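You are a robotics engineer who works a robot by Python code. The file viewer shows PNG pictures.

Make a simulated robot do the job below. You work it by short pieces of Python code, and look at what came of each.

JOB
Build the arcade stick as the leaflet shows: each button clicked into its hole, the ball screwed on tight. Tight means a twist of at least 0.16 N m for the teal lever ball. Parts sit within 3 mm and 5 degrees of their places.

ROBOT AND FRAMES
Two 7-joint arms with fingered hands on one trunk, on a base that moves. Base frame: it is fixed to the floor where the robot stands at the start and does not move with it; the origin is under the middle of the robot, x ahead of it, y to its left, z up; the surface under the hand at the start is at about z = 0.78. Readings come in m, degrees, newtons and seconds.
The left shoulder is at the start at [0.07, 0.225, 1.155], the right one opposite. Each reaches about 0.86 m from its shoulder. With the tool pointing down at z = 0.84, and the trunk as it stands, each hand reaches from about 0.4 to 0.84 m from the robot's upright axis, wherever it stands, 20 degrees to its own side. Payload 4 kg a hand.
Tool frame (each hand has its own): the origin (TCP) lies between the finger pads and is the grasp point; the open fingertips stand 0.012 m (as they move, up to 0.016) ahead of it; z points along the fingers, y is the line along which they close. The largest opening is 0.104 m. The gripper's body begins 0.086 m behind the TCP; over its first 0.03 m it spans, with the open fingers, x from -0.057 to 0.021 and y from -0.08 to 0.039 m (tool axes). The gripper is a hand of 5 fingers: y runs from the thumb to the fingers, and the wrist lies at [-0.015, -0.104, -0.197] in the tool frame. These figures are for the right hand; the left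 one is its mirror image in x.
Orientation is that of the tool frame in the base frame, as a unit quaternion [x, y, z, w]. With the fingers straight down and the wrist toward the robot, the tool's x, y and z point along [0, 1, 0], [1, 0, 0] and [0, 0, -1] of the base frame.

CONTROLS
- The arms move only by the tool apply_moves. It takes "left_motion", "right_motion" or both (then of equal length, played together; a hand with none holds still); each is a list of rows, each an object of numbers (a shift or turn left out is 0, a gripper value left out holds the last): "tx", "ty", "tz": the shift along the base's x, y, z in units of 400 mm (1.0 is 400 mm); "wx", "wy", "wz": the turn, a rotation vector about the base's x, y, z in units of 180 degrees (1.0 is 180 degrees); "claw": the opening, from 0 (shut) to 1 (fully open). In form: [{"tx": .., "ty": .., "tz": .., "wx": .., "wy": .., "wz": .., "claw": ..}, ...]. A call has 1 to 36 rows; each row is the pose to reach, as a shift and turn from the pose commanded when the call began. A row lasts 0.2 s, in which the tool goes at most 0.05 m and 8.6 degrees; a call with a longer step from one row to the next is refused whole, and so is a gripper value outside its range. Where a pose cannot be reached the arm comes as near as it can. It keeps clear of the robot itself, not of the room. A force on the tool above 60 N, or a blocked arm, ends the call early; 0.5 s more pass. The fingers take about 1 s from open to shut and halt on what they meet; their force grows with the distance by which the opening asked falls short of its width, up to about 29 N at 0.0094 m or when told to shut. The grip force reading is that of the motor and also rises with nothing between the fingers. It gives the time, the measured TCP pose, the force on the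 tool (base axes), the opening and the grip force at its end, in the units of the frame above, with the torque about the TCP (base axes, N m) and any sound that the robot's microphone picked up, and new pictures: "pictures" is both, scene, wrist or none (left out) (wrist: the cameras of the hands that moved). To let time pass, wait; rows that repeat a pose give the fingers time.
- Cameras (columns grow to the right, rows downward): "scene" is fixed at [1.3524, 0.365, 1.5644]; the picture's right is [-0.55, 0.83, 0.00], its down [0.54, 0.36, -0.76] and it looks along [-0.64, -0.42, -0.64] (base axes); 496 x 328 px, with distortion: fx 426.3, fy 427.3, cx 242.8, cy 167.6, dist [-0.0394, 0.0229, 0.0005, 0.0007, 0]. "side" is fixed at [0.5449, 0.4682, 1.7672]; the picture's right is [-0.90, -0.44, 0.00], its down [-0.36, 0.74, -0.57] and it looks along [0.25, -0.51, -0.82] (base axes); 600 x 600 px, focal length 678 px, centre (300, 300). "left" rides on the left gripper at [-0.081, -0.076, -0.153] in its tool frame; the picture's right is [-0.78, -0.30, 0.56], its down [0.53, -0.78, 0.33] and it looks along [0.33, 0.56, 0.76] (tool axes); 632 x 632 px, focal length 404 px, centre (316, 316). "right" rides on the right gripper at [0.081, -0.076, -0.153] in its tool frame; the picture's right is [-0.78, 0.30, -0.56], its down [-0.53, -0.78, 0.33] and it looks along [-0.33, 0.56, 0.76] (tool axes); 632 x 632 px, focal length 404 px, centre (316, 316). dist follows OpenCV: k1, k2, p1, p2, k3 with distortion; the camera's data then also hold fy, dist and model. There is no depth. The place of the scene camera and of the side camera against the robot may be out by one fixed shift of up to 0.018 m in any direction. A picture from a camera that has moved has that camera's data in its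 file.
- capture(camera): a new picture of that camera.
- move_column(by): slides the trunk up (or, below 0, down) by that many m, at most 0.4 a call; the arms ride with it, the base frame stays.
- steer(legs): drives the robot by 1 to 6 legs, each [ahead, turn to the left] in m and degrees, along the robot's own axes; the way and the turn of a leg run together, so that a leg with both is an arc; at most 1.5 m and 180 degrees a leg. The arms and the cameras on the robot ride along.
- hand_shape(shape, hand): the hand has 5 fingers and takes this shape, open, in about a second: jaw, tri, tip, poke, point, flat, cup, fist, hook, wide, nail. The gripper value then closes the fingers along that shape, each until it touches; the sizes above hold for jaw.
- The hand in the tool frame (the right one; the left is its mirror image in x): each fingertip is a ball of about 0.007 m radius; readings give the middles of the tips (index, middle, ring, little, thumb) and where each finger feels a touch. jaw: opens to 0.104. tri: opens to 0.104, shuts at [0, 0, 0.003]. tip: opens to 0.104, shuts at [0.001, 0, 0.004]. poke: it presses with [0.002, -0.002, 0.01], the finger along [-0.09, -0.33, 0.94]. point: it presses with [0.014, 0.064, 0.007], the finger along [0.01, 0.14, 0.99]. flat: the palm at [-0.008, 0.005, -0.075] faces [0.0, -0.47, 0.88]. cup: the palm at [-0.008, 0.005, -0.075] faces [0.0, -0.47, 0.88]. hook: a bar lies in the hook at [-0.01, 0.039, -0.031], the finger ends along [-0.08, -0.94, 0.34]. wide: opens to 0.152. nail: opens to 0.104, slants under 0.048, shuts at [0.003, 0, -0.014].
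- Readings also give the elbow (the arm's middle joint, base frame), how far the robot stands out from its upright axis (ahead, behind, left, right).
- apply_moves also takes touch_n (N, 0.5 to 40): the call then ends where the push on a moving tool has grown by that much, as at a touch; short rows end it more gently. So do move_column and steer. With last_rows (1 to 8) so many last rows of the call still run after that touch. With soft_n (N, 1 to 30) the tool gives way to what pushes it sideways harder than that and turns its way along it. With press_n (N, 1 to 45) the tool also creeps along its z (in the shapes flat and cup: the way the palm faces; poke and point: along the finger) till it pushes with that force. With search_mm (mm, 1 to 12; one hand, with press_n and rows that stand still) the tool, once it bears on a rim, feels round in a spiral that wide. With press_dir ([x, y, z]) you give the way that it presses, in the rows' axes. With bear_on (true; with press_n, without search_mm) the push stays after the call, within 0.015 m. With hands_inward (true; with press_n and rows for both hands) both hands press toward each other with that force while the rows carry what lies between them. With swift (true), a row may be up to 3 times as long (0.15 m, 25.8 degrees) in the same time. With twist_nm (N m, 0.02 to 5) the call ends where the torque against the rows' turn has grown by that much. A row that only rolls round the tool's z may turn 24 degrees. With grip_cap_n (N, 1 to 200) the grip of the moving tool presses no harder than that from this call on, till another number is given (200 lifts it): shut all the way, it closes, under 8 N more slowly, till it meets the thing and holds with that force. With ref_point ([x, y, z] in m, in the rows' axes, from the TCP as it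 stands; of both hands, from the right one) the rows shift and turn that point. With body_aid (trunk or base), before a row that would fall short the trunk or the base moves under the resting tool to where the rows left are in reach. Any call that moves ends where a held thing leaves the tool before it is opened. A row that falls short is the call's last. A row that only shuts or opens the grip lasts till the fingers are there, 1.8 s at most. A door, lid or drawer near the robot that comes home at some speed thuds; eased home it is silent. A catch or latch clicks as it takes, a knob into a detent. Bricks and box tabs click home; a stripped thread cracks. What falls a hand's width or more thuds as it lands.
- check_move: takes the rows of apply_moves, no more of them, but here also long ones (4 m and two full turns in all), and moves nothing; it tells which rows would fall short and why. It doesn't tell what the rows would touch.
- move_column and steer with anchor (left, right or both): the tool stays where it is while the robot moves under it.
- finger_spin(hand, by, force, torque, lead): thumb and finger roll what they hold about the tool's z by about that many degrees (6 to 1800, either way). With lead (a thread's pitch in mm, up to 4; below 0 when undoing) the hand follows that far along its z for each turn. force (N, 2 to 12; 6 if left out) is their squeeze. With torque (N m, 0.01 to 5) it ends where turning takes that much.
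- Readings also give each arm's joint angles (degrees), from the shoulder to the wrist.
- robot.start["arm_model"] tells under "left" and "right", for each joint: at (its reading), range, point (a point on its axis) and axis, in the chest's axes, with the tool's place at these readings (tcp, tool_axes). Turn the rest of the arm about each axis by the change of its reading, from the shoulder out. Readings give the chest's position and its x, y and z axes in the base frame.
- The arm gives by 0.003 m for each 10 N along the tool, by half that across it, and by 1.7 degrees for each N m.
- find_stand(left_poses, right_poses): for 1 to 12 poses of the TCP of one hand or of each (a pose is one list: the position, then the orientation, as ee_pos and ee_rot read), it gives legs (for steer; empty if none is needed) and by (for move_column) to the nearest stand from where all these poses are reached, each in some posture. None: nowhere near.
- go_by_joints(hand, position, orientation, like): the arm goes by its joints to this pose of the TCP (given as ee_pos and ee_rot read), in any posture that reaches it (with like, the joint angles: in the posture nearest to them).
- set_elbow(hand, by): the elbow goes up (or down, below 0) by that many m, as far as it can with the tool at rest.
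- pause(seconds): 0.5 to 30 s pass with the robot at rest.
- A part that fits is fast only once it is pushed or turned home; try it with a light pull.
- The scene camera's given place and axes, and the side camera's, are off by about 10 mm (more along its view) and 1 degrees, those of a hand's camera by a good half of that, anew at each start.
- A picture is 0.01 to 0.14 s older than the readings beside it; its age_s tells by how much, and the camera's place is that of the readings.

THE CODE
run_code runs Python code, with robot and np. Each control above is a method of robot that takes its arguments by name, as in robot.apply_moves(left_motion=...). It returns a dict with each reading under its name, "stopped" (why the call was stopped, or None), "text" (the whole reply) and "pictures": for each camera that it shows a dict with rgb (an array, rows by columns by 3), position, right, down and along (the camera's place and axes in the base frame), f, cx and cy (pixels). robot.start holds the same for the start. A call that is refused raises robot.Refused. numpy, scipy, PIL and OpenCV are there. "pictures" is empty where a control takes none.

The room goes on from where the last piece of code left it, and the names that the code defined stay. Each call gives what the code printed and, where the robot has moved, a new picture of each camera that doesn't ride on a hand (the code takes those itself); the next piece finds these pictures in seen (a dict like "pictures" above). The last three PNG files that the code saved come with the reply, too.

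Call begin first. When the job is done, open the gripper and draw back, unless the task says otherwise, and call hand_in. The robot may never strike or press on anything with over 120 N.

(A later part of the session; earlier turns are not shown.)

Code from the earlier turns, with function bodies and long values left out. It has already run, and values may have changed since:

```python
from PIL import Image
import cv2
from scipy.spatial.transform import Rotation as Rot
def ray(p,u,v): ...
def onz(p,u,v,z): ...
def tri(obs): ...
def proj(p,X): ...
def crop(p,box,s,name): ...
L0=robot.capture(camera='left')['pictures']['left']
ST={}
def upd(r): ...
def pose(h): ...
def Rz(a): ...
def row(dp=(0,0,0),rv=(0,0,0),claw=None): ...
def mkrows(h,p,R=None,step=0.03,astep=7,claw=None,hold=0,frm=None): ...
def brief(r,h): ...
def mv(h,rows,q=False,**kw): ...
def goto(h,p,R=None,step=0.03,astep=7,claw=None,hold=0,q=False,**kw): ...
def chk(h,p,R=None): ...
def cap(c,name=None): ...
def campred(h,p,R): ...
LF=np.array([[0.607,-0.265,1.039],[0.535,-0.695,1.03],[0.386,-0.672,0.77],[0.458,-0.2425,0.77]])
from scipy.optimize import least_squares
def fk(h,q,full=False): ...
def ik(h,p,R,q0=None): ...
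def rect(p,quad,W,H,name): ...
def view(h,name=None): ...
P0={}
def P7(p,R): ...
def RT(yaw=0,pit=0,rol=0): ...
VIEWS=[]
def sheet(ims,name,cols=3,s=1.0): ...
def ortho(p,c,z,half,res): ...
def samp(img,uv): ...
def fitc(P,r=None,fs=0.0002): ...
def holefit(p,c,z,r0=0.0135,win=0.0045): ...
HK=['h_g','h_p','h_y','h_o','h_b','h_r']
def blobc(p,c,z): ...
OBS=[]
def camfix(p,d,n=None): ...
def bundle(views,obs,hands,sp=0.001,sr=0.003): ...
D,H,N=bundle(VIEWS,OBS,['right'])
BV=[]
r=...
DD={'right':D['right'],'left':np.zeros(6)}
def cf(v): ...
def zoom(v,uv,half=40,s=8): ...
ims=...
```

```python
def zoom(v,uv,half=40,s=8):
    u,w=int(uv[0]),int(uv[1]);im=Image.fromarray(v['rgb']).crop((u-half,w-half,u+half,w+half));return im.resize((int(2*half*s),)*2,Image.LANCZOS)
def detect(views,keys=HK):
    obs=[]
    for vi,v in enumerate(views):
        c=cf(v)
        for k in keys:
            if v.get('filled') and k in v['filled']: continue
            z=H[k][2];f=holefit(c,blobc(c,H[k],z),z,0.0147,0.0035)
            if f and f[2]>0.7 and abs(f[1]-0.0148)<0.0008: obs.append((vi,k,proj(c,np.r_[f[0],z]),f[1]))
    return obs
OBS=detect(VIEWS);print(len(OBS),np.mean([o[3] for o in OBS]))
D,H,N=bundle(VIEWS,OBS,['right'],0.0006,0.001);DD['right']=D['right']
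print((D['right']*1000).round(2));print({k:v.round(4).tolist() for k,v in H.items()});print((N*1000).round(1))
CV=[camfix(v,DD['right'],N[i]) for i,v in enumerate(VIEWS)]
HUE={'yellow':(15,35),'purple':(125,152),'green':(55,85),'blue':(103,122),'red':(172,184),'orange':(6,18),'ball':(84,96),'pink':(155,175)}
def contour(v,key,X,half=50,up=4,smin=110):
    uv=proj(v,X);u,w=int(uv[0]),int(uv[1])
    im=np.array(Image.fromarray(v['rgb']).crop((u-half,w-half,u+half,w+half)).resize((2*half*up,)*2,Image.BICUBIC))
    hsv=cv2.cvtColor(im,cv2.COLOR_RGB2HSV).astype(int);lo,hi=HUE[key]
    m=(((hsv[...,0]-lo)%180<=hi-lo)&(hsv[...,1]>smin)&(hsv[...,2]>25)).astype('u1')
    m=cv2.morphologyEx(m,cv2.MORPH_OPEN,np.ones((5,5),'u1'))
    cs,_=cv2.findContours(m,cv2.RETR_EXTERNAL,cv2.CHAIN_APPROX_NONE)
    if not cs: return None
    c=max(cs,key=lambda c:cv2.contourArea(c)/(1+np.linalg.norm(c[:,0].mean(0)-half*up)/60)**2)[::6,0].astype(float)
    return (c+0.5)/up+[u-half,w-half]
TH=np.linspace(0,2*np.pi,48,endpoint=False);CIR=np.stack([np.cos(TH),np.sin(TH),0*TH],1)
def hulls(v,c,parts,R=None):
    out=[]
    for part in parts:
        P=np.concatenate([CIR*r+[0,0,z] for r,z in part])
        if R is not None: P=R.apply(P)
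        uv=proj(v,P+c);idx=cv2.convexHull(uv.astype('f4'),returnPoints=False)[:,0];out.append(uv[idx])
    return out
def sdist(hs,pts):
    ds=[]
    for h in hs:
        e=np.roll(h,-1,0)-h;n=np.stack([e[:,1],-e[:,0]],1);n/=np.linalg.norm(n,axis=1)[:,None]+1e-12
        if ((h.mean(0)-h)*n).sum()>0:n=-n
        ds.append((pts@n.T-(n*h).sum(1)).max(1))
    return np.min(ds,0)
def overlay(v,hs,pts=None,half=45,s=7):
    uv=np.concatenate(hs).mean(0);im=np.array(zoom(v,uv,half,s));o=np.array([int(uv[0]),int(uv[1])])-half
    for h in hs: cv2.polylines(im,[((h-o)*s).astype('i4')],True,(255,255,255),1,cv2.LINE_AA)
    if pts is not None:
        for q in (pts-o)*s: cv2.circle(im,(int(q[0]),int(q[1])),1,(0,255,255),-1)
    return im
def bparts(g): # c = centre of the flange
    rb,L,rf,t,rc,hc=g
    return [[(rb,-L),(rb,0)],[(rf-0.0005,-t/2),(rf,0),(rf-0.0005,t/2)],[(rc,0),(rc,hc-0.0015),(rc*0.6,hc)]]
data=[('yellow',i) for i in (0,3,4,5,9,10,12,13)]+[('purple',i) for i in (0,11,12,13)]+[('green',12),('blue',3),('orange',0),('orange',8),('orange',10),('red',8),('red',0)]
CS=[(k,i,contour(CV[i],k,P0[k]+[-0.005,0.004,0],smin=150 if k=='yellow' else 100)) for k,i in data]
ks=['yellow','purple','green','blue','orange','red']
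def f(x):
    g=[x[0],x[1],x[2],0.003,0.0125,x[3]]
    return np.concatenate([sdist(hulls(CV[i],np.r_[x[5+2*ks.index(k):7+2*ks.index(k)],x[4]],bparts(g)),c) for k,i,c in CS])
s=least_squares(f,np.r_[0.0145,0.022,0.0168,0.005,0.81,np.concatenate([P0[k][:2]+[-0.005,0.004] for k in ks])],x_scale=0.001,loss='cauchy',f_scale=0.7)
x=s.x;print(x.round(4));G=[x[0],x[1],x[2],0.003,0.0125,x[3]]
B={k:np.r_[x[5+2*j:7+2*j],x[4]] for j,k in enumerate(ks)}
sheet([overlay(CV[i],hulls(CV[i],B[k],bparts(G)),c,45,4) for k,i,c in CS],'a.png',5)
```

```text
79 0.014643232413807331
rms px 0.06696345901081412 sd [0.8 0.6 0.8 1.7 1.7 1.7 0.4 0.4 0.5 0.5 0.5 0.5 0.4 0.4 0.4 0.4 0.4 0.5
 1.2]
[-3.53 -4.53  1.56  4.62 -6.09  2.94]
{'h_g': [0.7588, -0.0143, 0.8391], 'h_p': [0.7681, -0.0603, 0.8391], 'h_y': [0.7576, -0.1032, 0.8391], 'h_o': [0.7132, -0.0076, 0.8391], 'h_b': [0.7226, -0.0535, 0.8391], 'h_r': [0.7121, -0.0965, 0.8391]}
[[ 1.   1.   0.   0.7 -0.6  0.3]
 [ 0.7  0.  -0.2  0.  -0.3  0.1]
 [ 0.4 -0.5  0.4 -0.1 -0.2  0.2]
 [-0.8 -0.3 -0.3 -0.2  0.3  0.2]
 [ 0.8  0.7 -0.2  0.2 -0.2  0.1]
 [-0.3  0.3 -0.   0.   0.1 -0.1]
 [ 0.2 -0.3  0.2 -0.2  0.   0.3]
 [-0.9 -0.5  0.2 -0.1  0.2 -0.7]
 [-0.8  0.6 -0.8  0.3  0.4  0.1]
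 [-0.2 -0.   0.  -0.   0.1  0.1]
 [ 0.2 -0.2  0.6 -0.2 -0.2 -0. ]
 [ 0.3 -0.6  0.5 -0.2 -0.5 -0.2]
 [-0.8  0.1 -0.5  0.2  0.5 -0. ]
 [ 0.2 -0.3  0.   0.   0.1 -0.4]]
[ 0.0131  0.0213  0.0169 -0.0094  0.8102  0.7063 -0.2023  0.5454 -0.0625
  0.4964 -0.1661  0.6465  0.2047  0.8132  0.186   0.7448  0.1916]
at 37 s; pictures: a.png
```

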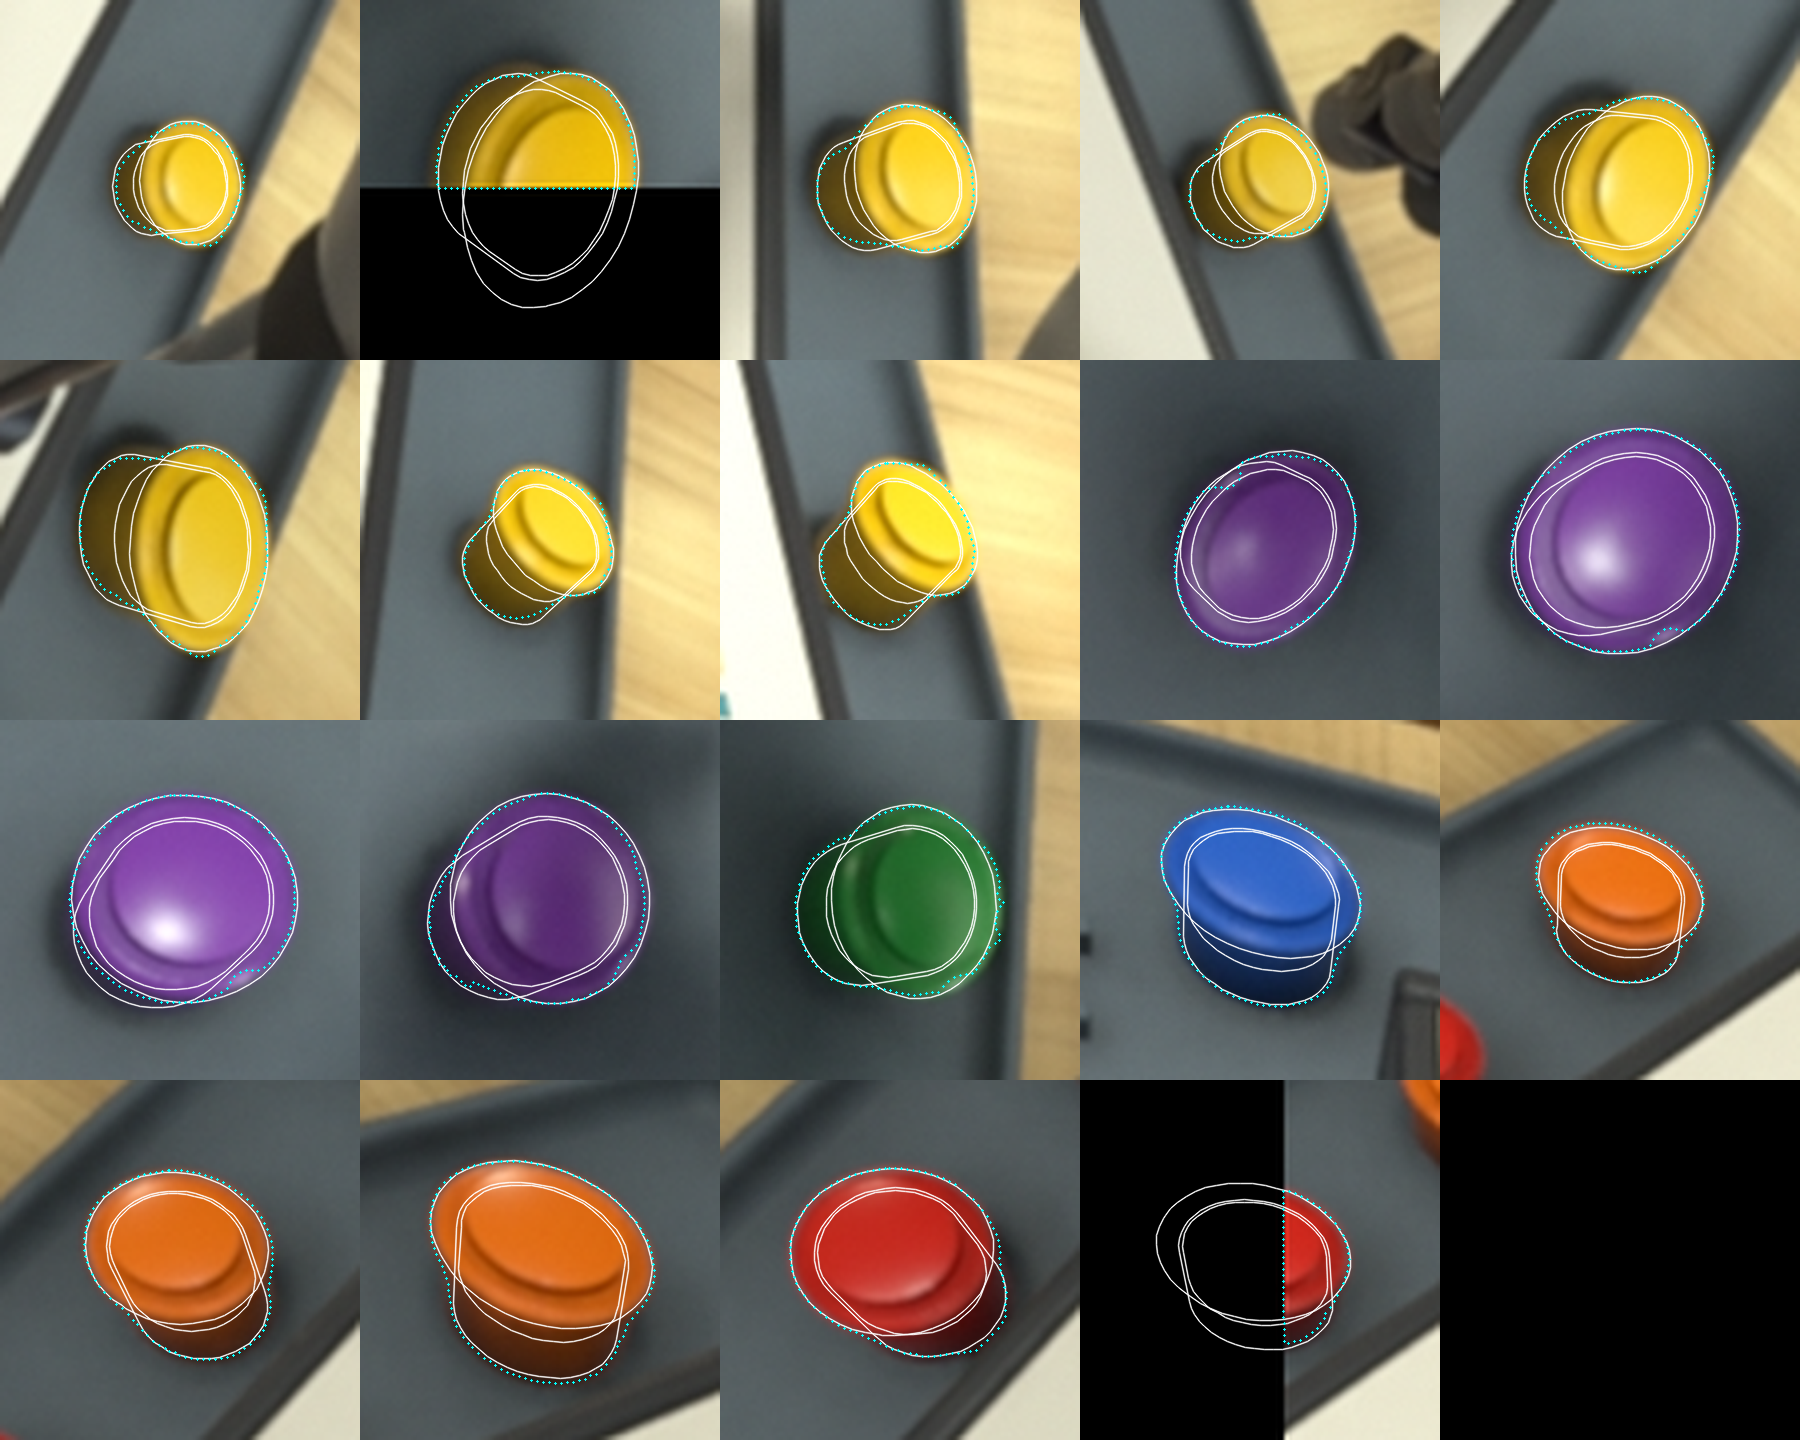

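```python
G=[0.0139,0.0225,0.0165,0.003,0.0125,0.0052]
CS=[(k,i,c) for k,i,c in CS if (k,i) not in(('yellow',3),('red',0))]
def f(x):
    g=[x[0],x[1],x[2],0.003,0.0125,0.005]
    return np.concatenate([sdist(hulls(CV[i],np.r_[x[4+2*ks.index(k):6+2*ks.index(k)],x[3]],bparts(g)),c) for k,i,c in CS])
s=least_squares(f,np.r_[0.0145,0.022,0.0168,0.811,np.concatenate([B[k][:2] for k in ks])],x_scale=0.001,loss='cauchy',f_scale=0.7)
x=s.x;print(x.round(4));B={k:np.r_[x[4+2*j:6+2*j],x[3]] for j,k in enumerate(ks)}
print('washer',tri([(CV[12],251.5,344.5),(CV[13],303,333),(CV[11],274.5,437),(CV[0],222.5,563),(CV[5],334,465)]))
ZP=H['h_g'][2]
print('case corners',onz(CV[12],290,90,ZP).round(3),onz(CV[12],266,262,ZP).round(3),onz(CV[8],194,148,ZP).round(3),onz(CV[3],80,159,ZP).round(3))
EST={h:pose(h) for h in('left','right')}
def mv(h,rows,q=False,**kw):
    r=upd(robot.apply_moves(**{h+'_motion':rows},**kw))
    l=rows[-1];p,R=EST[h]
    pp=p+0.4*np.array([l.get(k,0) for k in('tx','ty','tz')]);Rp=Rot.from_rotvec(np.pi*np.array([l.get(k,0) for k in('wx','wy','wz')]))*R
    pm,Rm=pose(h)
    if r['stopped'] or any('out of reach' in k for k in r) or np.linalg.norm(pp-pm)>0.005 or 'press_n' in kw or 'soft_n' in kw: EST[h]=(pm,Rm)
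    else: EST[h]=(pp+0.25*(pm-pp),Rot.from_rotvec(0.25*(Rm*Rp.inv()).as_rotvec())*Rp)
    if not q or r['stopped'] or any('out of reach' in k for k in r): brief(r,h)
    return r
def goto(h,p,R=None,step=0.03,astep=7,claw=None,hold=0,q=False,**kw):
    rows=mkrows(h,p,R,step,astep,claw,hold,frm=EST[h])
    assert len(rows)<=36,len(rows)
    return mv(h,rows,q=q,**kw)
def rel(h,d,**kw): return goto(h,EST[h][0]+np.array(d),None,**kw)
LF2=LF+[-0.007,0.009,0.012]
LG=np.array([(1-a)*(1-b)*LF2[0]+a*(1-b)*LF2[1]+a*b*LF2[2]+(1-a)*b*LF2[3] for a in np.linspace(0,1,40) for b in np.linspace(0,1,30)])
def segd(a,b):
    d=b-a;t=np.clip((LG-a)@d/(d@d),0,1);return np.linalg.norm(LG-a-t[:,None]*d,axis=1).min()
def clear(h,p,R,q0=None):
    q,e=ik(h,np.array(p),R,q0);_,_,pts=fk(h,q,True)
    return dict(err=round(e,2),q=q.round().tolist(),elbow=pts[3].round(3).tolist(),upper=round(segd(pts[1],pts[3]),3),fore=round(segd(pts[3],pts[5]),3),hand=round(segd(pts[5],np.array(p)),3))
for yaw in(-45,-60,-75,-90): print(yaw,clear('right',B['yellow'],RT(yaw)))
for yaw in(-25,-45,-60,-75): print('g',yaw,clear('right',B['green'],RT(yaw)))
for yaw in(-8,-25,-45,-60): print('hy',yaw,clear('right',H['h_y']+[0,0,0.012],RT(yaw)))
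```

```text
[ 0.013   0.0215  0.0169  0.81    0.7066 -0.2025  0.5455 -0.0625  0.4964
 -0.1662  0.6465  0.2049  0.8133  0.186   0.7448  0.1915]
washer (array([ 0.57169205, -0.14449139,  0.78657984]), [0.0005, 0.0004, 0.0002, 0.0006, 0.0014])
case corners [ 0.814 -0.162  0.839] [ 0.618 -0.132  0.839] [0.858 0.131 0.839] [0.659 0.163 0.839]
-45 {'err': np.float64(0.0), 'q': [95.0, 26.0, -124.0, 87.0, -121.0, 73.0, -61.0], 'elbow': [0.465, -0.354, 1.167], 'upper': np.float64(0.166), 'fore': np.float64(0.054), 'hand': np.float64(0.121)}
-60 {'err': np.float64(0.0), 'q': [92.0, 22.0, -121.0, 81.0, -115.0, 81.0, -53.0], 'elbow': [0.473, -0.334, 1.156], 'upper': np.float64(0.155), 'fore': np.float64(0.057), 'hand': np.float64(0.145)}
-75 {'err': np.float64(0.0), 'q': [90.0, 19.0, -118.0, 73.0, -110.0, 88.0, -45.0], 'elbow': [0.479, -0.314, 1.144], 'upper': np.float64(0.144), 'fore': np.float64(0.059), 'hand': np.float64(0.165)}
-90 {'err': np.float64(0.0), 'q': [88.0, 15.0, -115.0, 64.0, -104.0, 94.0, -39.0], 'elbow': [0.484, -0.293, 1.13], 'upper': np.float64(0.135), 'fore': np.float64(0.06), 'hand': np.float64(0.182)}
g -25 {'err': np.float64(0.0), 'q': [99.0, 31.0, -134.0, 133.0, -141.0, 84.0, -39.0], 'elbow': [0.449, -0.385, 1.185], 'upper': np.float64(0.187), 'fore': np.float64(0.174), 'hand': np.float64(0.075)}
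g -45 {'err': np.float64(0.0), 'q': [95.0, 27.0, -128.0, 128.0, -127.0, 93.0, -26.0], 'elbow': [0.461, -0.364, 1.168], 'upper': np.float64(0.169), 'fore': np.float64(0.162), 'hand': np.float64(0.075)}
g -60 {'err': np.float64(0.0), 'q': [93.0, 25.0, -123.0, 124.0, -118.0, 97.0, -16.0], 'elbow': [0.466, -0.353, 1.158], 'upper': np.float64(0.16), 'fore': np.float64(0.151), 'hand': np.float64(0.075)}
g -75 {'err': np.float64(0.0), 'q': [91.0, 24.0, -120.0, 118.0, -109.0, 100.0, -7.0], 'elbow': [0.469, -0.345, 1.15], 'upper': np.float64(0.153), 'fore': np.float64(0.141), 'hand': np.float64(0.075)}
hy -8 {'err': np.float64(0.0), 'q': [97.0, 20.0, -121.0, 80.0, -119.0, 53.0, -94.0], 'elbow': [0.476, -0.321, 1.183], 'upper': np.float64(0.174), 'fore': np.float64(0.084), 'hand': np.float64(0.161)}
hy -25 {'err': np.float64(0.0), 'q': [96.0, 15.0, -119.0, 76.0, -118.0, 65.0, -81.0], 'elbow': [0.483, -0.296, 1.176], 'upper': np.float64(0.167), 'fore': np.float64(0.099), 'hand': np.float64(0.192)}
hy -45 {'err': np.float64(0.0), 'q': [94.0, 9.0, -117.0, 67.0, -113.0, 77.0, -69.0], 'elbow': [0.489, -0.262, 1.164], 'upper': np.float64(0.157), 'fore': np.float64(0.112), 'hand': np.float64(0.226)}
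hy -60 {'err': np.float64(0.0), 'q': [91.0, 4.0, -115.0, 58.0, -109.0, 85.0, -62.0], 'elbow': [0.491, -0.233, 1.151], 'upper': np.float64(0.15), 'fore': np.float64(0.121), 'hand': np.float64(0.246)}
at 37 s; pictures: none, as the robot has not moved
```

```python
r=goto('right',(0.52,-0.08,1.12),RT(-25),q=True)
r=goto('right',(0.45,-0.33,1.14),RT(-10));print(r['right_joint angles'],r['right_elbow'])
r=upd(robot.hand_shape(shape='tri',hand='left'));print(r['left_fingertips'],r['left_width'])
n0=len(VIEWS)
for p,R in [((0.66,0.15,1.02),RT(0)),((0.70,0.03,0.97),RT(0)),((0.72,0.02,0.94),RT(-30))]:
    r=goto('left',p,R,hold=2,q=True);print(r['stopped'],r['left_ee_pos'],r['left_joint angles'],r['left_elbow'],r['chest position'])
    view('left')
sheet(VIEWS[n0:],'a.png',s=1)
```

```text
right t 41.4 stop None pos [0.4531, -0.331, 1.1415] rot [0.766, 0.643, 0.001, 0.001] F [-0.5, 0.8, 0.4] M [-0.03, -0.02, 0.0] w 0.1022 g 0.1
    right joints allow a turn about the tool's z of : [130.0, -40.0]
[130.7, 86.3, -86.6, 136.0, -88.5, 99.5, -122.3] [0.1916, -0.5526, 1.184]
[[-0.0084, 0.0581, 0.003], [0.0088, 0.0591, 0.0038], [0.0258, -0.0075, -0.0524], [0.0357, -0.0092, -0.0567], [-0.0002, -0.0591, 0.0019]] 0.1018
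None [0.6599, 0.1515, 1.0166] [62.9, 31.5, -44.2, 109.0, 41.3, -103.7, 48.9] [0.4222, 0.389, 1.0368] [0.0897, -0.0003, 1.1593]
None [0.6988, 0.0292, 0.9691] [65.0, 13.9, -55.0, 92.5, 30.7, -97.7, 54.3] [0.4573, 0.291, 1.0291] [0.0891, -0.0001, 1.1592]
None [0.7204, 0.0231, 0.9385] [63.0, 17.5, -53.6, 85.4, 45.8, -77.9, 21.6] [0.4484, 0.3101, 1.022] [0.0892, -0.0004, 1.1591]
at 49 s; pictures: scene, side, a.png
```

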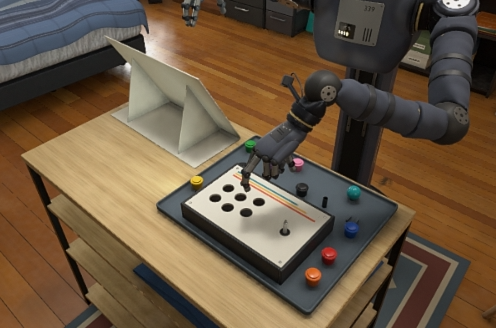

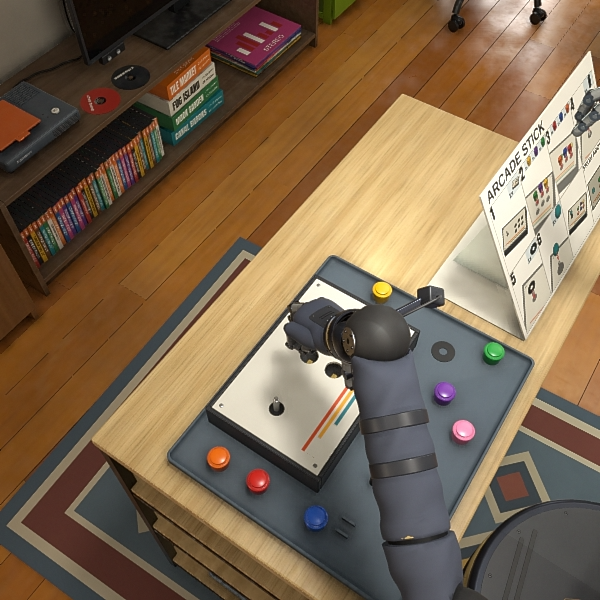

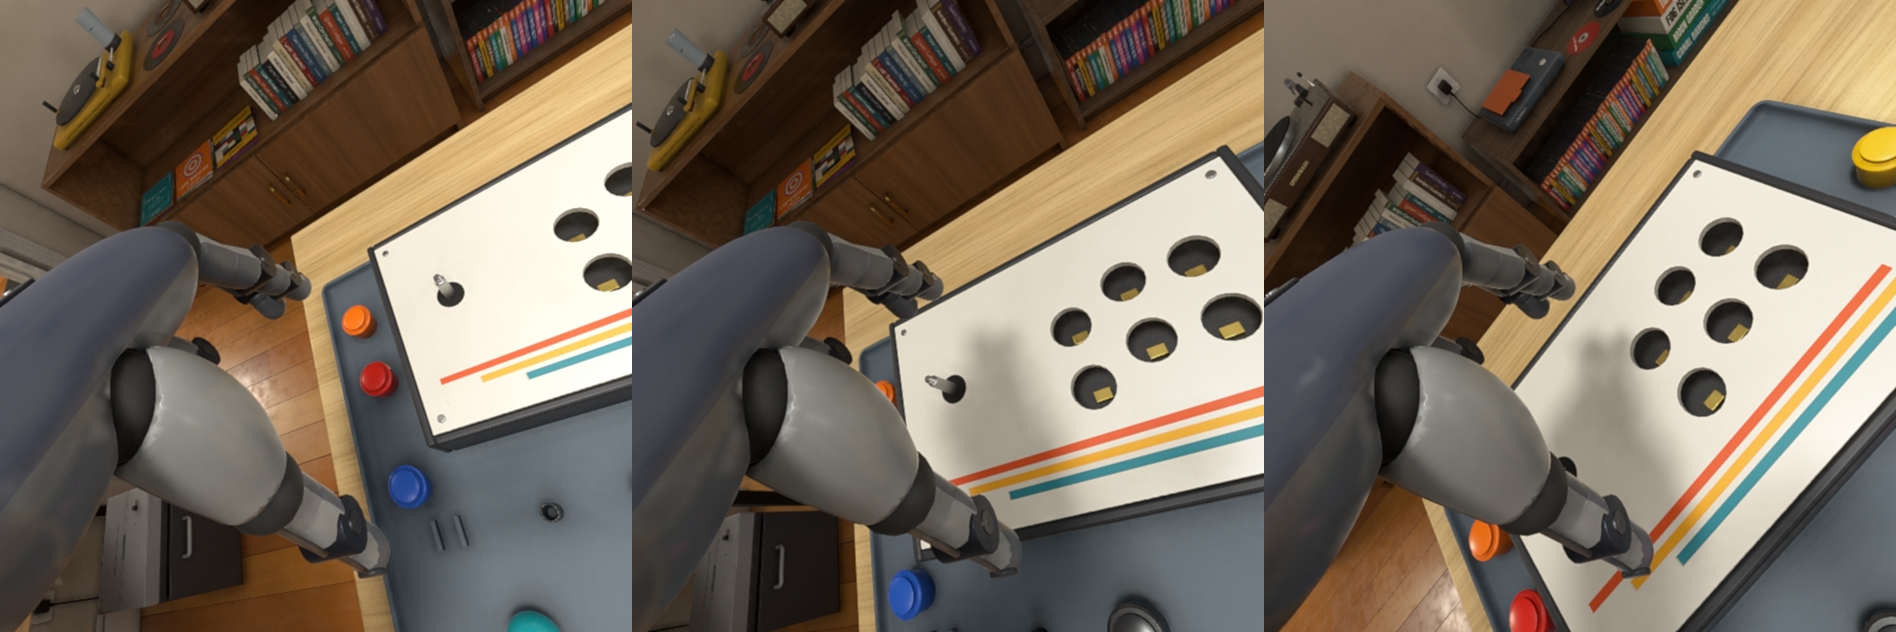

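```python
n1=len(VIEWS)
for p,R in [((0.70,0.0,0.98),RT(-60)),((0.73,-0.03,0.91),RT(-70)),((0.72,-0.04,0.90),RT(-20)),((0.70,-0.03,0.93),RT(12)),((0.68,0.02,0.96),RT(-20,18,0)),((0.69,-0.02,0.95),RT(-30,-12,-15)),((0.66,-0.08,0.97),RT(-50))]:
    r=goto('left',p,R,hold=2,q=True);print(r['stopped'],r['left_ee_pos'],r['left_joint angles'],r['left_elbow'],r['chest position'])
    view('left')
sheet(VIEWS[n1:],'a.png',4,s=0.75)
OBS=detect(VIEWS);print(len(OBS),np.mean([o[3] for o in OBS]))
D,H,N=bundle(VIEWS,OBS,['right','left'],0.0006,0.001);DD.update(D)
OBS=detect(VIEWS);print(len(OBS),np.mean([o[3] for o in OBS]))
D,H,N=bundle(VIEWS,OBS,['right','left'],0.0006,0.001);DD.update(D)
print((D['right']*1000).round(2),(D['left']*1000).round(2));print({k:v.round(4).tolist() for k,v in H.items()});print((N*1000).round(1))
CV=[camfix(v,DD[v['hand']],N[i]) for i,v in enumerate(VIEWS)]
```

```text
None [0.6996, 0.0012, 0.9776] [67.7, 15.8, -50.5, 79.6, 66.7, -79.2, -10.1] [0.4608, 0.3024, 1.0437] [0.0893, -0.0005, 1.1591]
None [0.7295, -0.0312, 0.908] [66.2, 7.4, -52.2, 60.6, 70.2, -72.9, -30.8] [0.4664, 0.2555, 1.0331] [0.089, -0.0002, 1.1592]
None [0.7207, -0.0397, 0.8987] [61.6, 7.6, -58.5, 79.2, 33.3, -78.1, 36.7] [0.4523, 0.2517, 1.0053] [0.0891, -0.0003, 1.1582]
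None [0.6998, -0.0303, 0.9299] [63.0, 1.9, -58.7, 82.1, 19.6, -100.6, 66.9] [0.4617, 0.22, 1.0152] [0.089, -0.0007, 1.1585]
None [0.6788, 0.0189, 0.9587] [57.0, 25.6, -58.4, 109.7, 24.6, -75.6, 47.0] [0.417, 0.3491, 0.9975] [0.0898, 0.0001, 1.1576]
None [0.6913, -0.021, 0.9496] [67.6, 11.7, -52.9, 74.9, 61.3, -84.0, 25.8] [0.4665, 0.2785, 1.0431] [0.0887, -0.0002, 1.1593]
None [0.6613, -0.08, 0.9703] [68.8, 9.5, -59.2, 86.3, 55.8, -77.7, 14.5] [0.4676, 0.2626, 1.0464] [0.0895, -0.0003, 1.1604]
126 0.014839261725622319
rms px 0.06861882171917924 sd [0.7 0.6 0.7 1.5 1.5 1.5 0.8 0.8 0.7 2.4 2.1 1.7 0.3 0.3 0.4 0.4 0.4 0.4
 0.3 0.3 0.3 0.3 0.3 0.4 0.9]
130 0.014628885452083434
rms px 0.06705278229771791 sd [0.7 0.6 0.7 1.5 1.5 1.5 0.8 0.8 0.7 2.2 2.  1.6 0.3 0.3 0.4 0.4 0.4 0.4
 0.3 0.3 0.3 0.3 0.3 0.4 0.9]
[-3.53 -5.56  1.12  5.52 -6.1   2.33] [ 0.83  2.96 12.07 12.32 -1.7  -4.55]
{'h_g': [0.7595, -0.0135, 0.8401], 'h_p': [0.7688, -0.0594, 0.8401], 'h_y': [0.7584, -0.1023, 0.8401], 'h_o': [0.7139, -0.0068, 0.8401], 'h_b': [0.7234, -0.0527, 0.8401], 'h_r': [0.713, -0.0956, 0.8401]}
[[ 1.   1.  -0.   0.7 -0.6  0.2]
 [ 0.8  0.  -0.2  0.  -0.3  0. ]
 [ 1.  -0.6  0.5 -0.2 -0.3  0.1]
 [ 0.  -0.5 -0.1 -0.3 -0.1  0.2]
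 [ 0.6  1.1 -0.2  0.3 -0.2  0.2]
 [-0.5  1.  -0.2  0.3  0.2 -0. ]
 [ 0.1 -0.1  0.3 -0.2  0.   0.3]
 [-0.7 -0.4  0.1 -0.   0.1 -0.7]
 [-1.   0.8 -0.8  0.3  0.5  0.2]
 [-0.  -0.2  0.2 -0.1 -0.  -0. ]
 [ 0.4 -0.3  0.6 -0.2 -0.2 -0. ]
 [ 0.5 -0.6  0.6 -0.2 -0.5 -0.2]
 [-0.7  0.3 -0.5  0.2  0.5  0. ]
 [ 0.2  0.2  0.   0.2  0.1 -0.3]
 [ 0.   0.3 -0.1  0.2 -0.   0.1]
 [-0.1 -0.1 -0.5  0.1  0.1  0.1]
 [ 0.2 -0.9 -0.1 -0.  -0.1 -0.4]
 [-0.1 -1.4  0.5 -0.6 -0.1 -0.4]
 [ 0.6 -0.5 -0.1 -0.  -0.  -0.2]
 [-0.8  0.5 -0.5 -0.1  0.2  0.5]
 [-1.3  0.5  0.1 -0.1  0.2  0.8]
 [-0.5  0.7 -0.1  0.3  0.1 -0.2]
 [-0.3 -0.4  0.2 -0.1  0.1 -0.2]
 [ 0.3 -0.4  0.2 -0.2 -0.2 -0.1]]
at 60 s; pictures: scene, side, a.png
```

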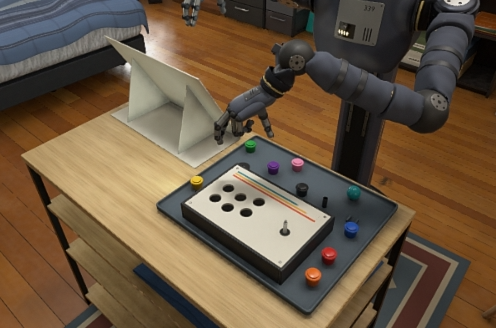

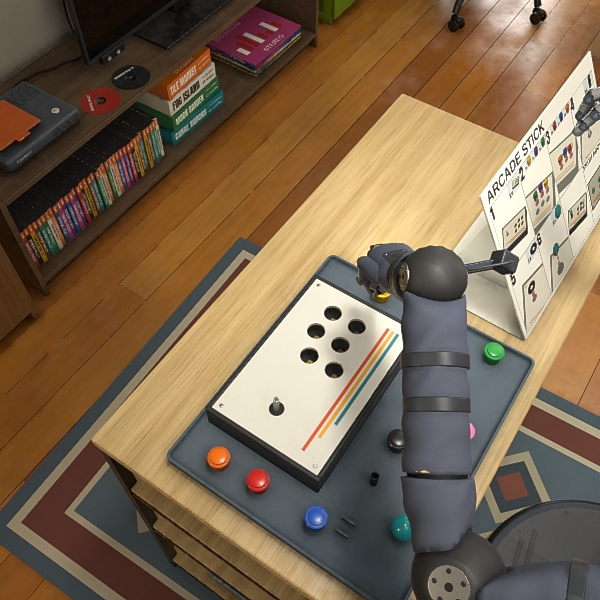

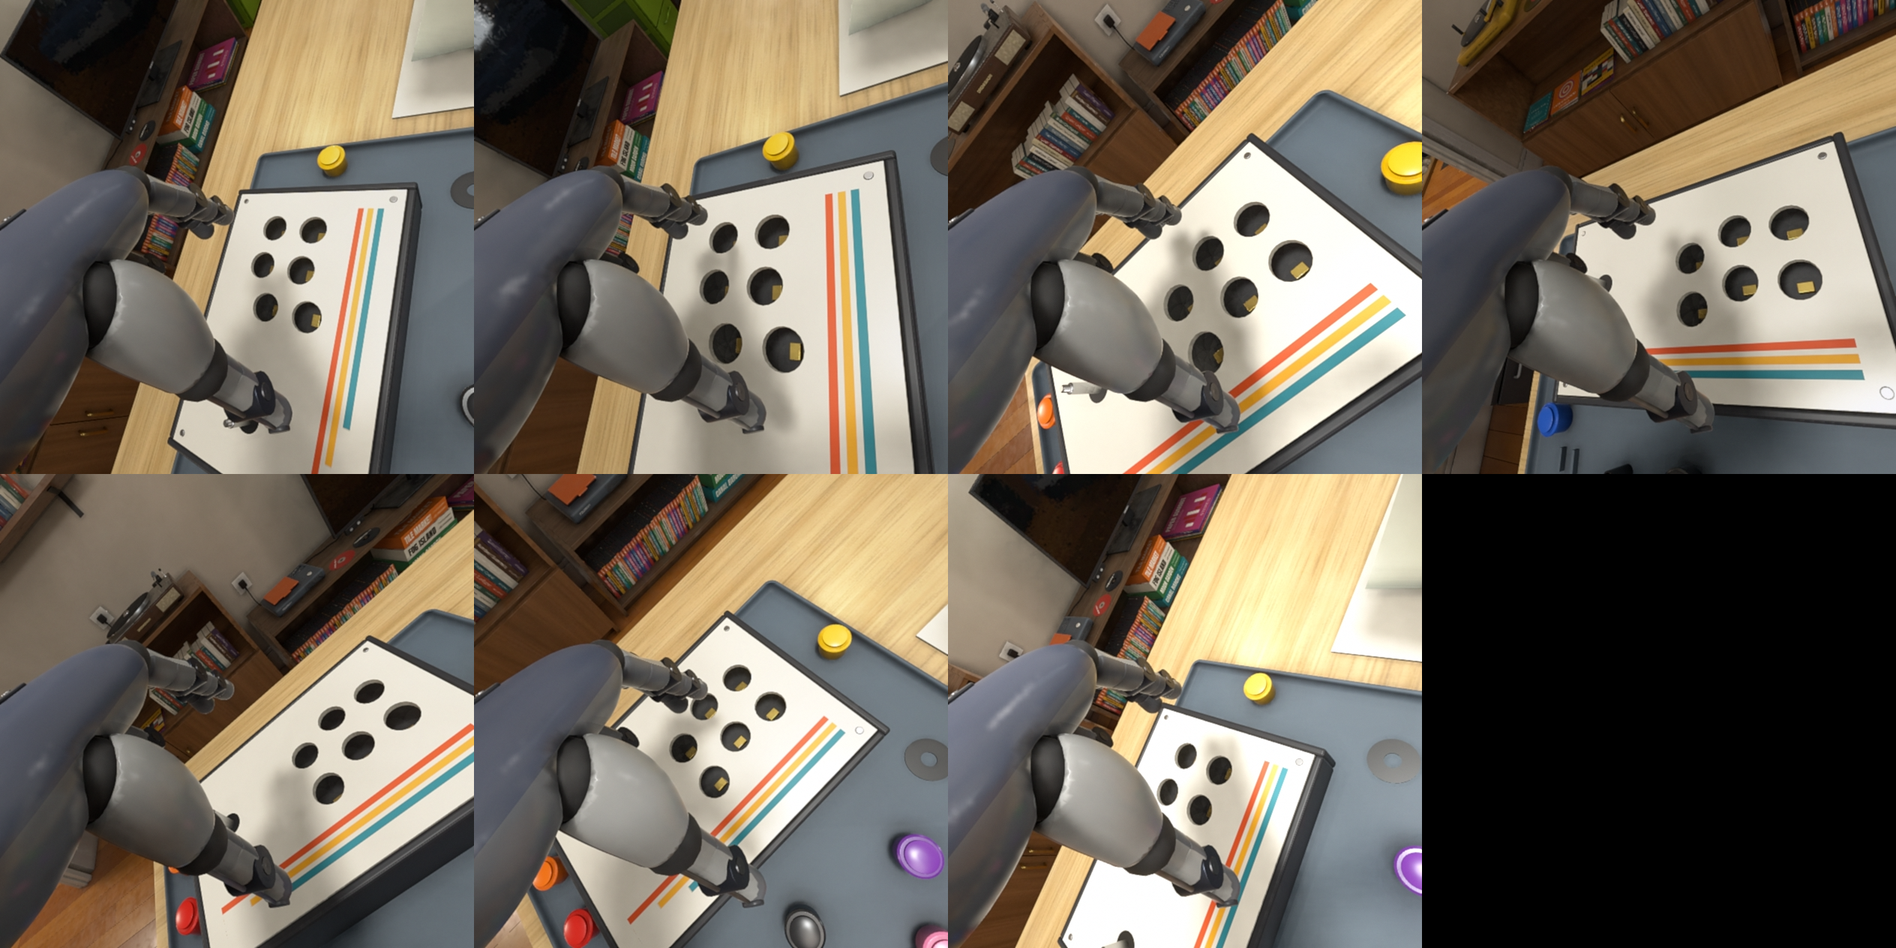

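```python
data=[('yellow',i) for i in (0,4,5,9,10,12,13,17,18,22,23)]+[('purple',i) for i in (0,11,12,13,22)]+[('green',12),('blue',3),('blue',14),('orange',14),('red',14),('orange',0),('orange',8),('orange',10),('red',8)]
CS=[(k,i,contour(CV[i],k,B[k],smin=150 if k=='yellow' else 100)) for k,i in data]
s=least_squares(f,np.r_[0.0145,0.022,0.0168,0.811,np.concatenate([B[k][:2] for k in ks])],x_scale=0.001,loss='cauchy',f_scale=0.7)
x=s.x;print(x.round(4));B={k:np.r_[x[4+2*j:6+2*j],x[3]] for j,k in enumerate(ks)}
G=[x[0],x[1],x[2],0.003,0.0125,0.005]
sheet([overlay(CV[i],hulls(CV[i],B[k],bparts(G)),c,40,4) for k,i,c in CS],'a.png',6)
for yaw in(-45,-55,-65): 
    R=RT(yaw);print(yaw,clear('left',B['yellow'],R),'cam',np.linalg.norm(LG-campred('left',B['yellow'],R)['position'],axis=1).min(),np.linalg.norm(LG-campred('left',B['yellow']+[0,0,0.08],R)['position'],axis=1).min())
chk('left',B['yellow']+[0,0,0.07],RT(-55));chk('left',B['yellow'],RT(-55));None
```

```text
[ 0.0128  0.0216  0.0169  0.811   0.7076 -0.2015  0.5465 -0.0617  0.4975
 -0.1654  0.6472  0.2051  0.8139  0.1867  0.7454  0.192 ]
-45 {'err': np.float64(0.0), 'q': [64.0, -15.0, -68.0, 42.0, 46.0, -53.0, 10.0], 'elbow': [0.444, 0.12, 1.025], 'upper': np.float64(0.388), 'fore': np.float64(0.15), 'hand': np.float64(0.148)} cam 0.06023488490279945 0.05096861751852973
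-55 {'err': np.float64(0.0), 'q': [64.0, -16.0, -64.0, 38.0, 54.0, -52.0, -8.0], 'elbow': [0.444, 0.115, 1.029], 'upper': np.float64(0.384), 'fore': np.float64(0.165), 'hand': np.float64(0.162)} cam 0.07642698595140042 0.07025128700601023
-65 {'err': np.float64(0.0), 'q': [66.0, -19.0, -59.0, 30.0, 62.0, -53.0, -28.0], 'elbow': [0.442, 0.101, 1.039], 'upper': np.float64(0.373), 'fore': np.float64(0.178), 'hand': np.float64(0.174)} cam 0.09485028377831213 0.0892767372438214
every row is in reach
left fingertips at the last pose, as now bent (base frame): [[0.732, -0.254, 0.878], [0.748, -0.244, 0.877], [0.723, -0.181, 0.936], [0.732, -0.173, 0.942], [0.672, -0.152, 0.879]]
every row is in reach
left fingertips at the last pose, as now bent (base frame): [[0.732, -0.254, 0.808], [0.748, -0.244, 0.807], [0.723, -0.181, 0.866], [0.732, -0.173, 0.872], [0.672, -0.152, 0.809]]
at 60 s; pictures: scene, side, a.png
```

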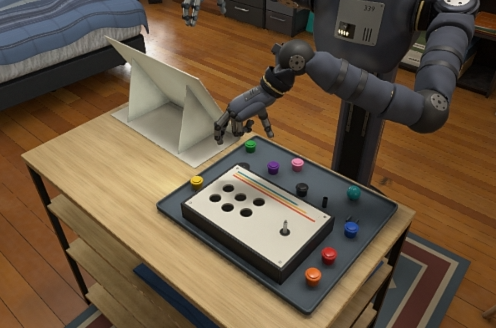

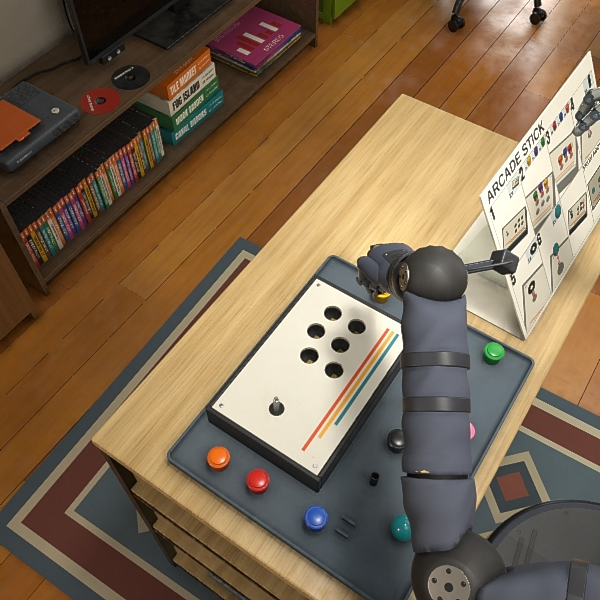

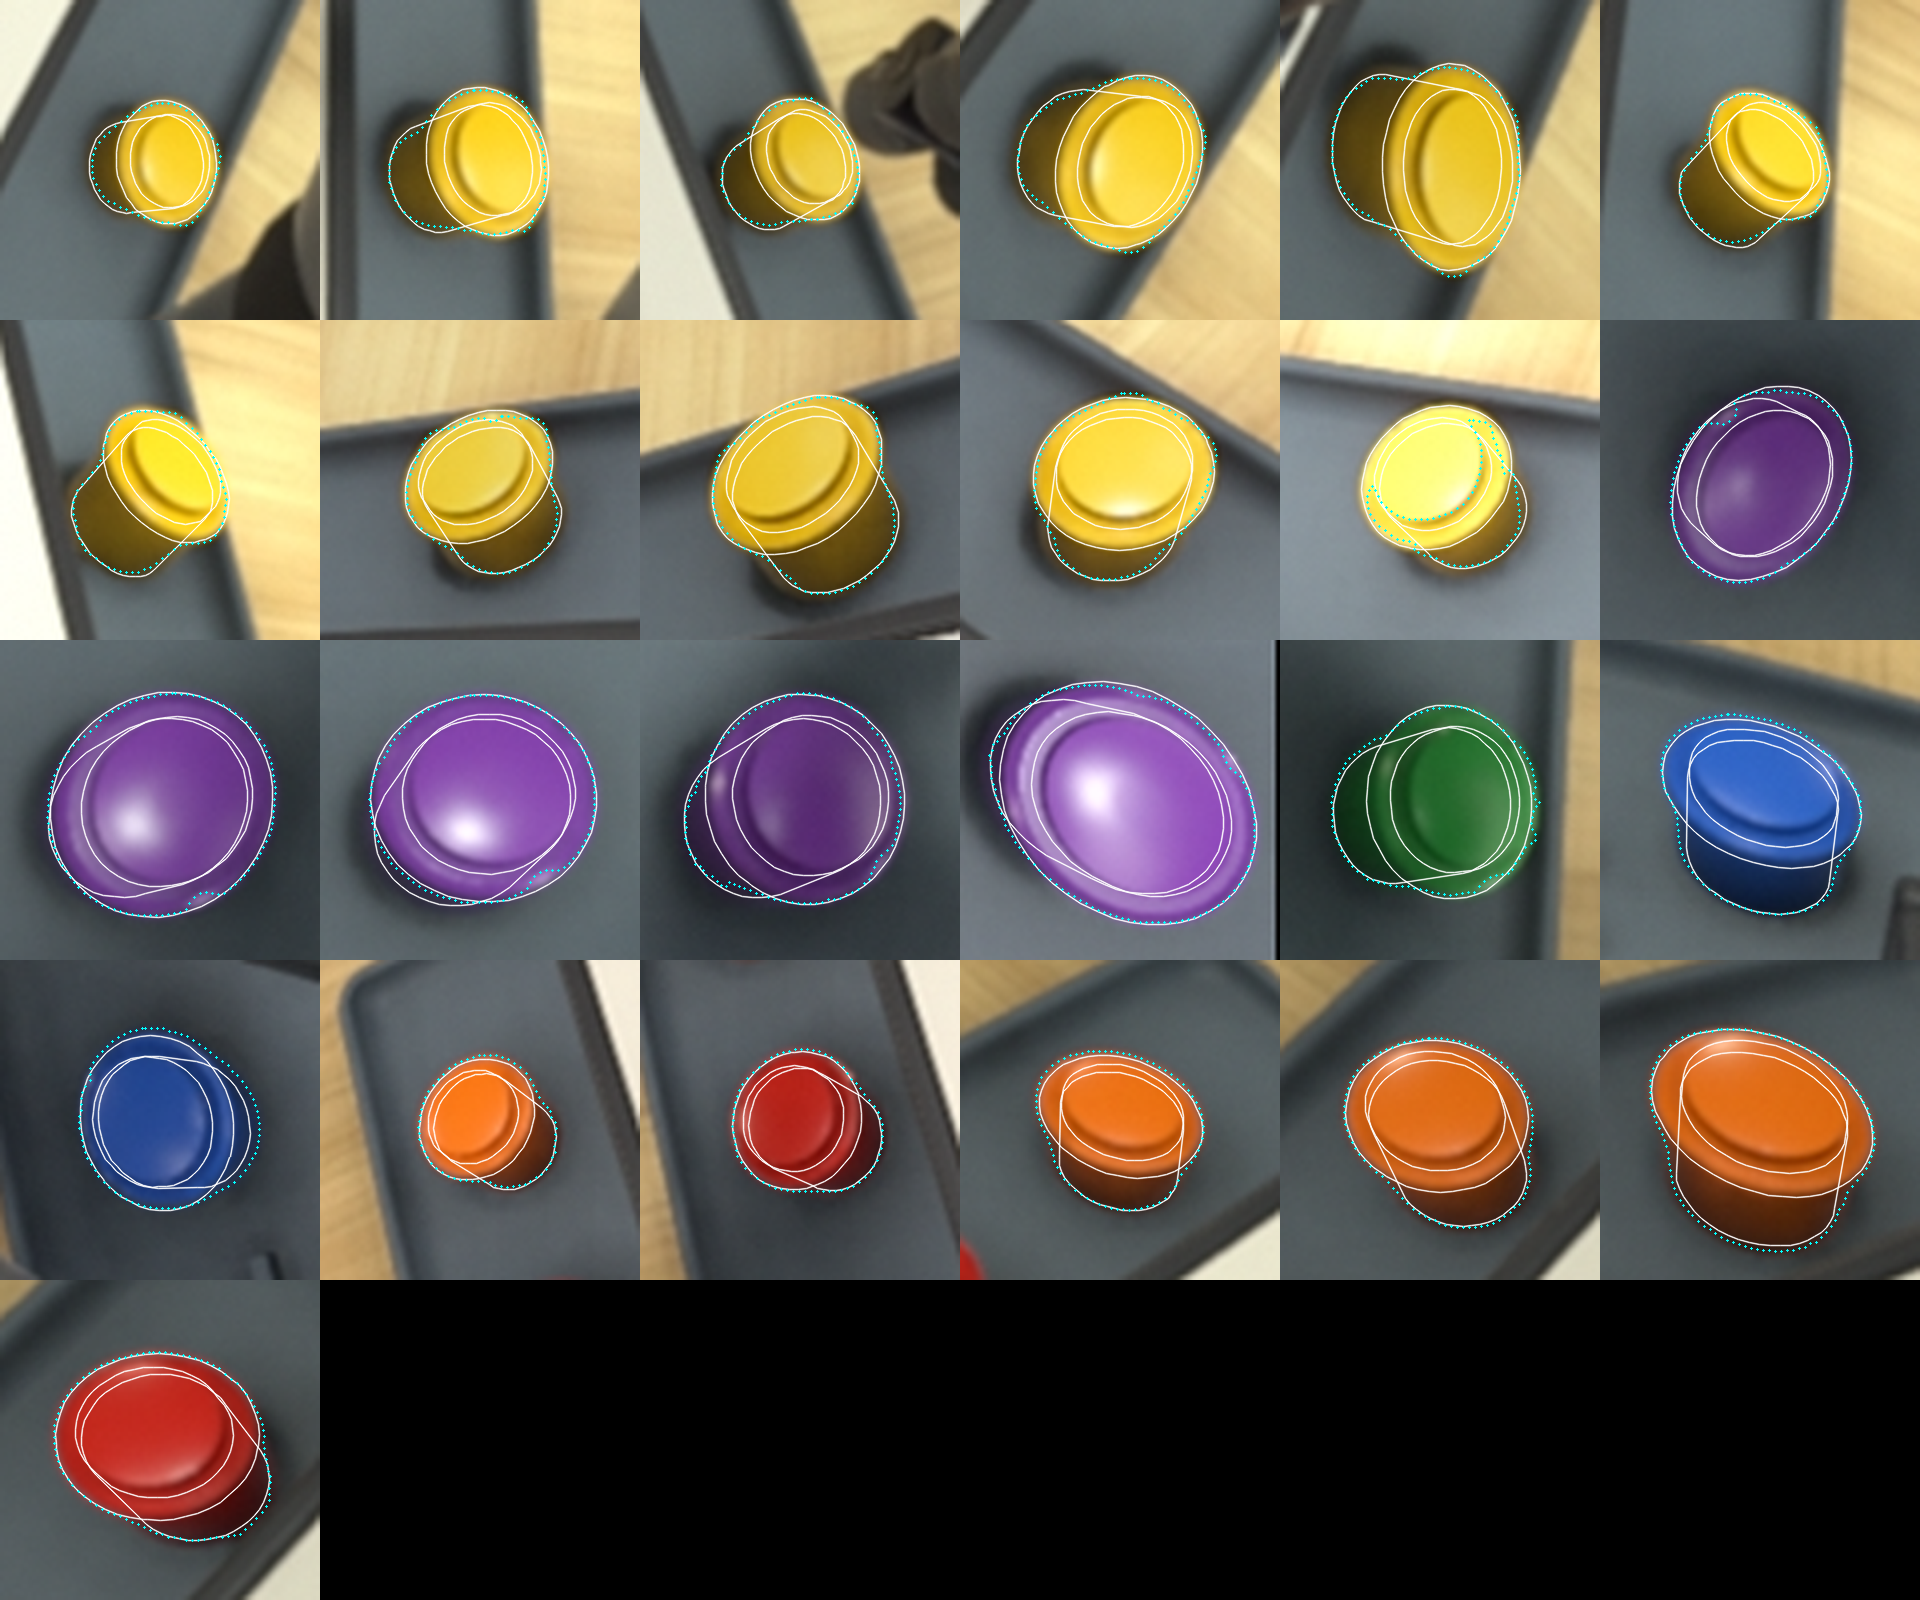

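```python
Ry=RT(-60)
r=goto('left',B['yellow']+[0,0,0.11],Ry,claw=0.48,hold=1,q=True)
r=goto('left',B['yellow']+[0,0,0.055],Ry,step=0.015,hold=2);print(r['left_fingertips'],r['left_joint angles'],r['chest position'])
def tips(h): 
    p,R=EST[h];return p+R.apply(np.array(ST[h+'_fingertips']))
def mark(v,Xs,col=(255,0,0),box=None,s=2):
    c=cf(v) if 'hand' in v and not v.get('fixed') else v
    if box is None: box=(0,0,v['rgb'].shape[1],v['rgb'].shape[0])
    im=Image.fromarray(v['rgb']).crop(box);im=np.array(im.resize((int(im.width*s),int(im.height*s)),Image.LANCZOS))
    for X in Xs:
        q=(proj(c,X)-box[:2])*s;cv2.drawMarker(im,(int(q[0]),int(q[1])),col,cv2.MARKER_CROSS,12,1)
    return im
v=view('left');Image.fromarray(mark(v,list(tips('left')[[0,1,4]])+[B['yellow'],EST['left'][0]],box=(100,150,550,600),s=2.5)).save('a.png')
```

```text
left t 63.4 stop None pos [0.7066, -0.2001, 0.865] rot [0.966, 0.26, -0.002, 0.0] F [0.2, 0.7, -0.2] M [0.04, -0.01, -0.02] w 0.049 g 0.1
    left_mean force : [-0.07, 0.12, -0.41]
    right_mean force : [-0.33, 0.07, 0.26]
    left joints allow a turn about the tool's z of : [10.0, -50.0]
[[-0.0089, 0.0325, 0.0044], [0.0095, 0.0304, 0.0045], [0.0245, -0.0061, -0.0545], [0.0365, -0.0079, -0.0608], [0.0, -0.0328, 0.0034]] [76.2, -12.8, -82.1, 41.3, 78.1, -50.3, -8.3] [0.0896, 0.0001, 1.159]
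at 63 s; pictures: scene, side, a.png
```

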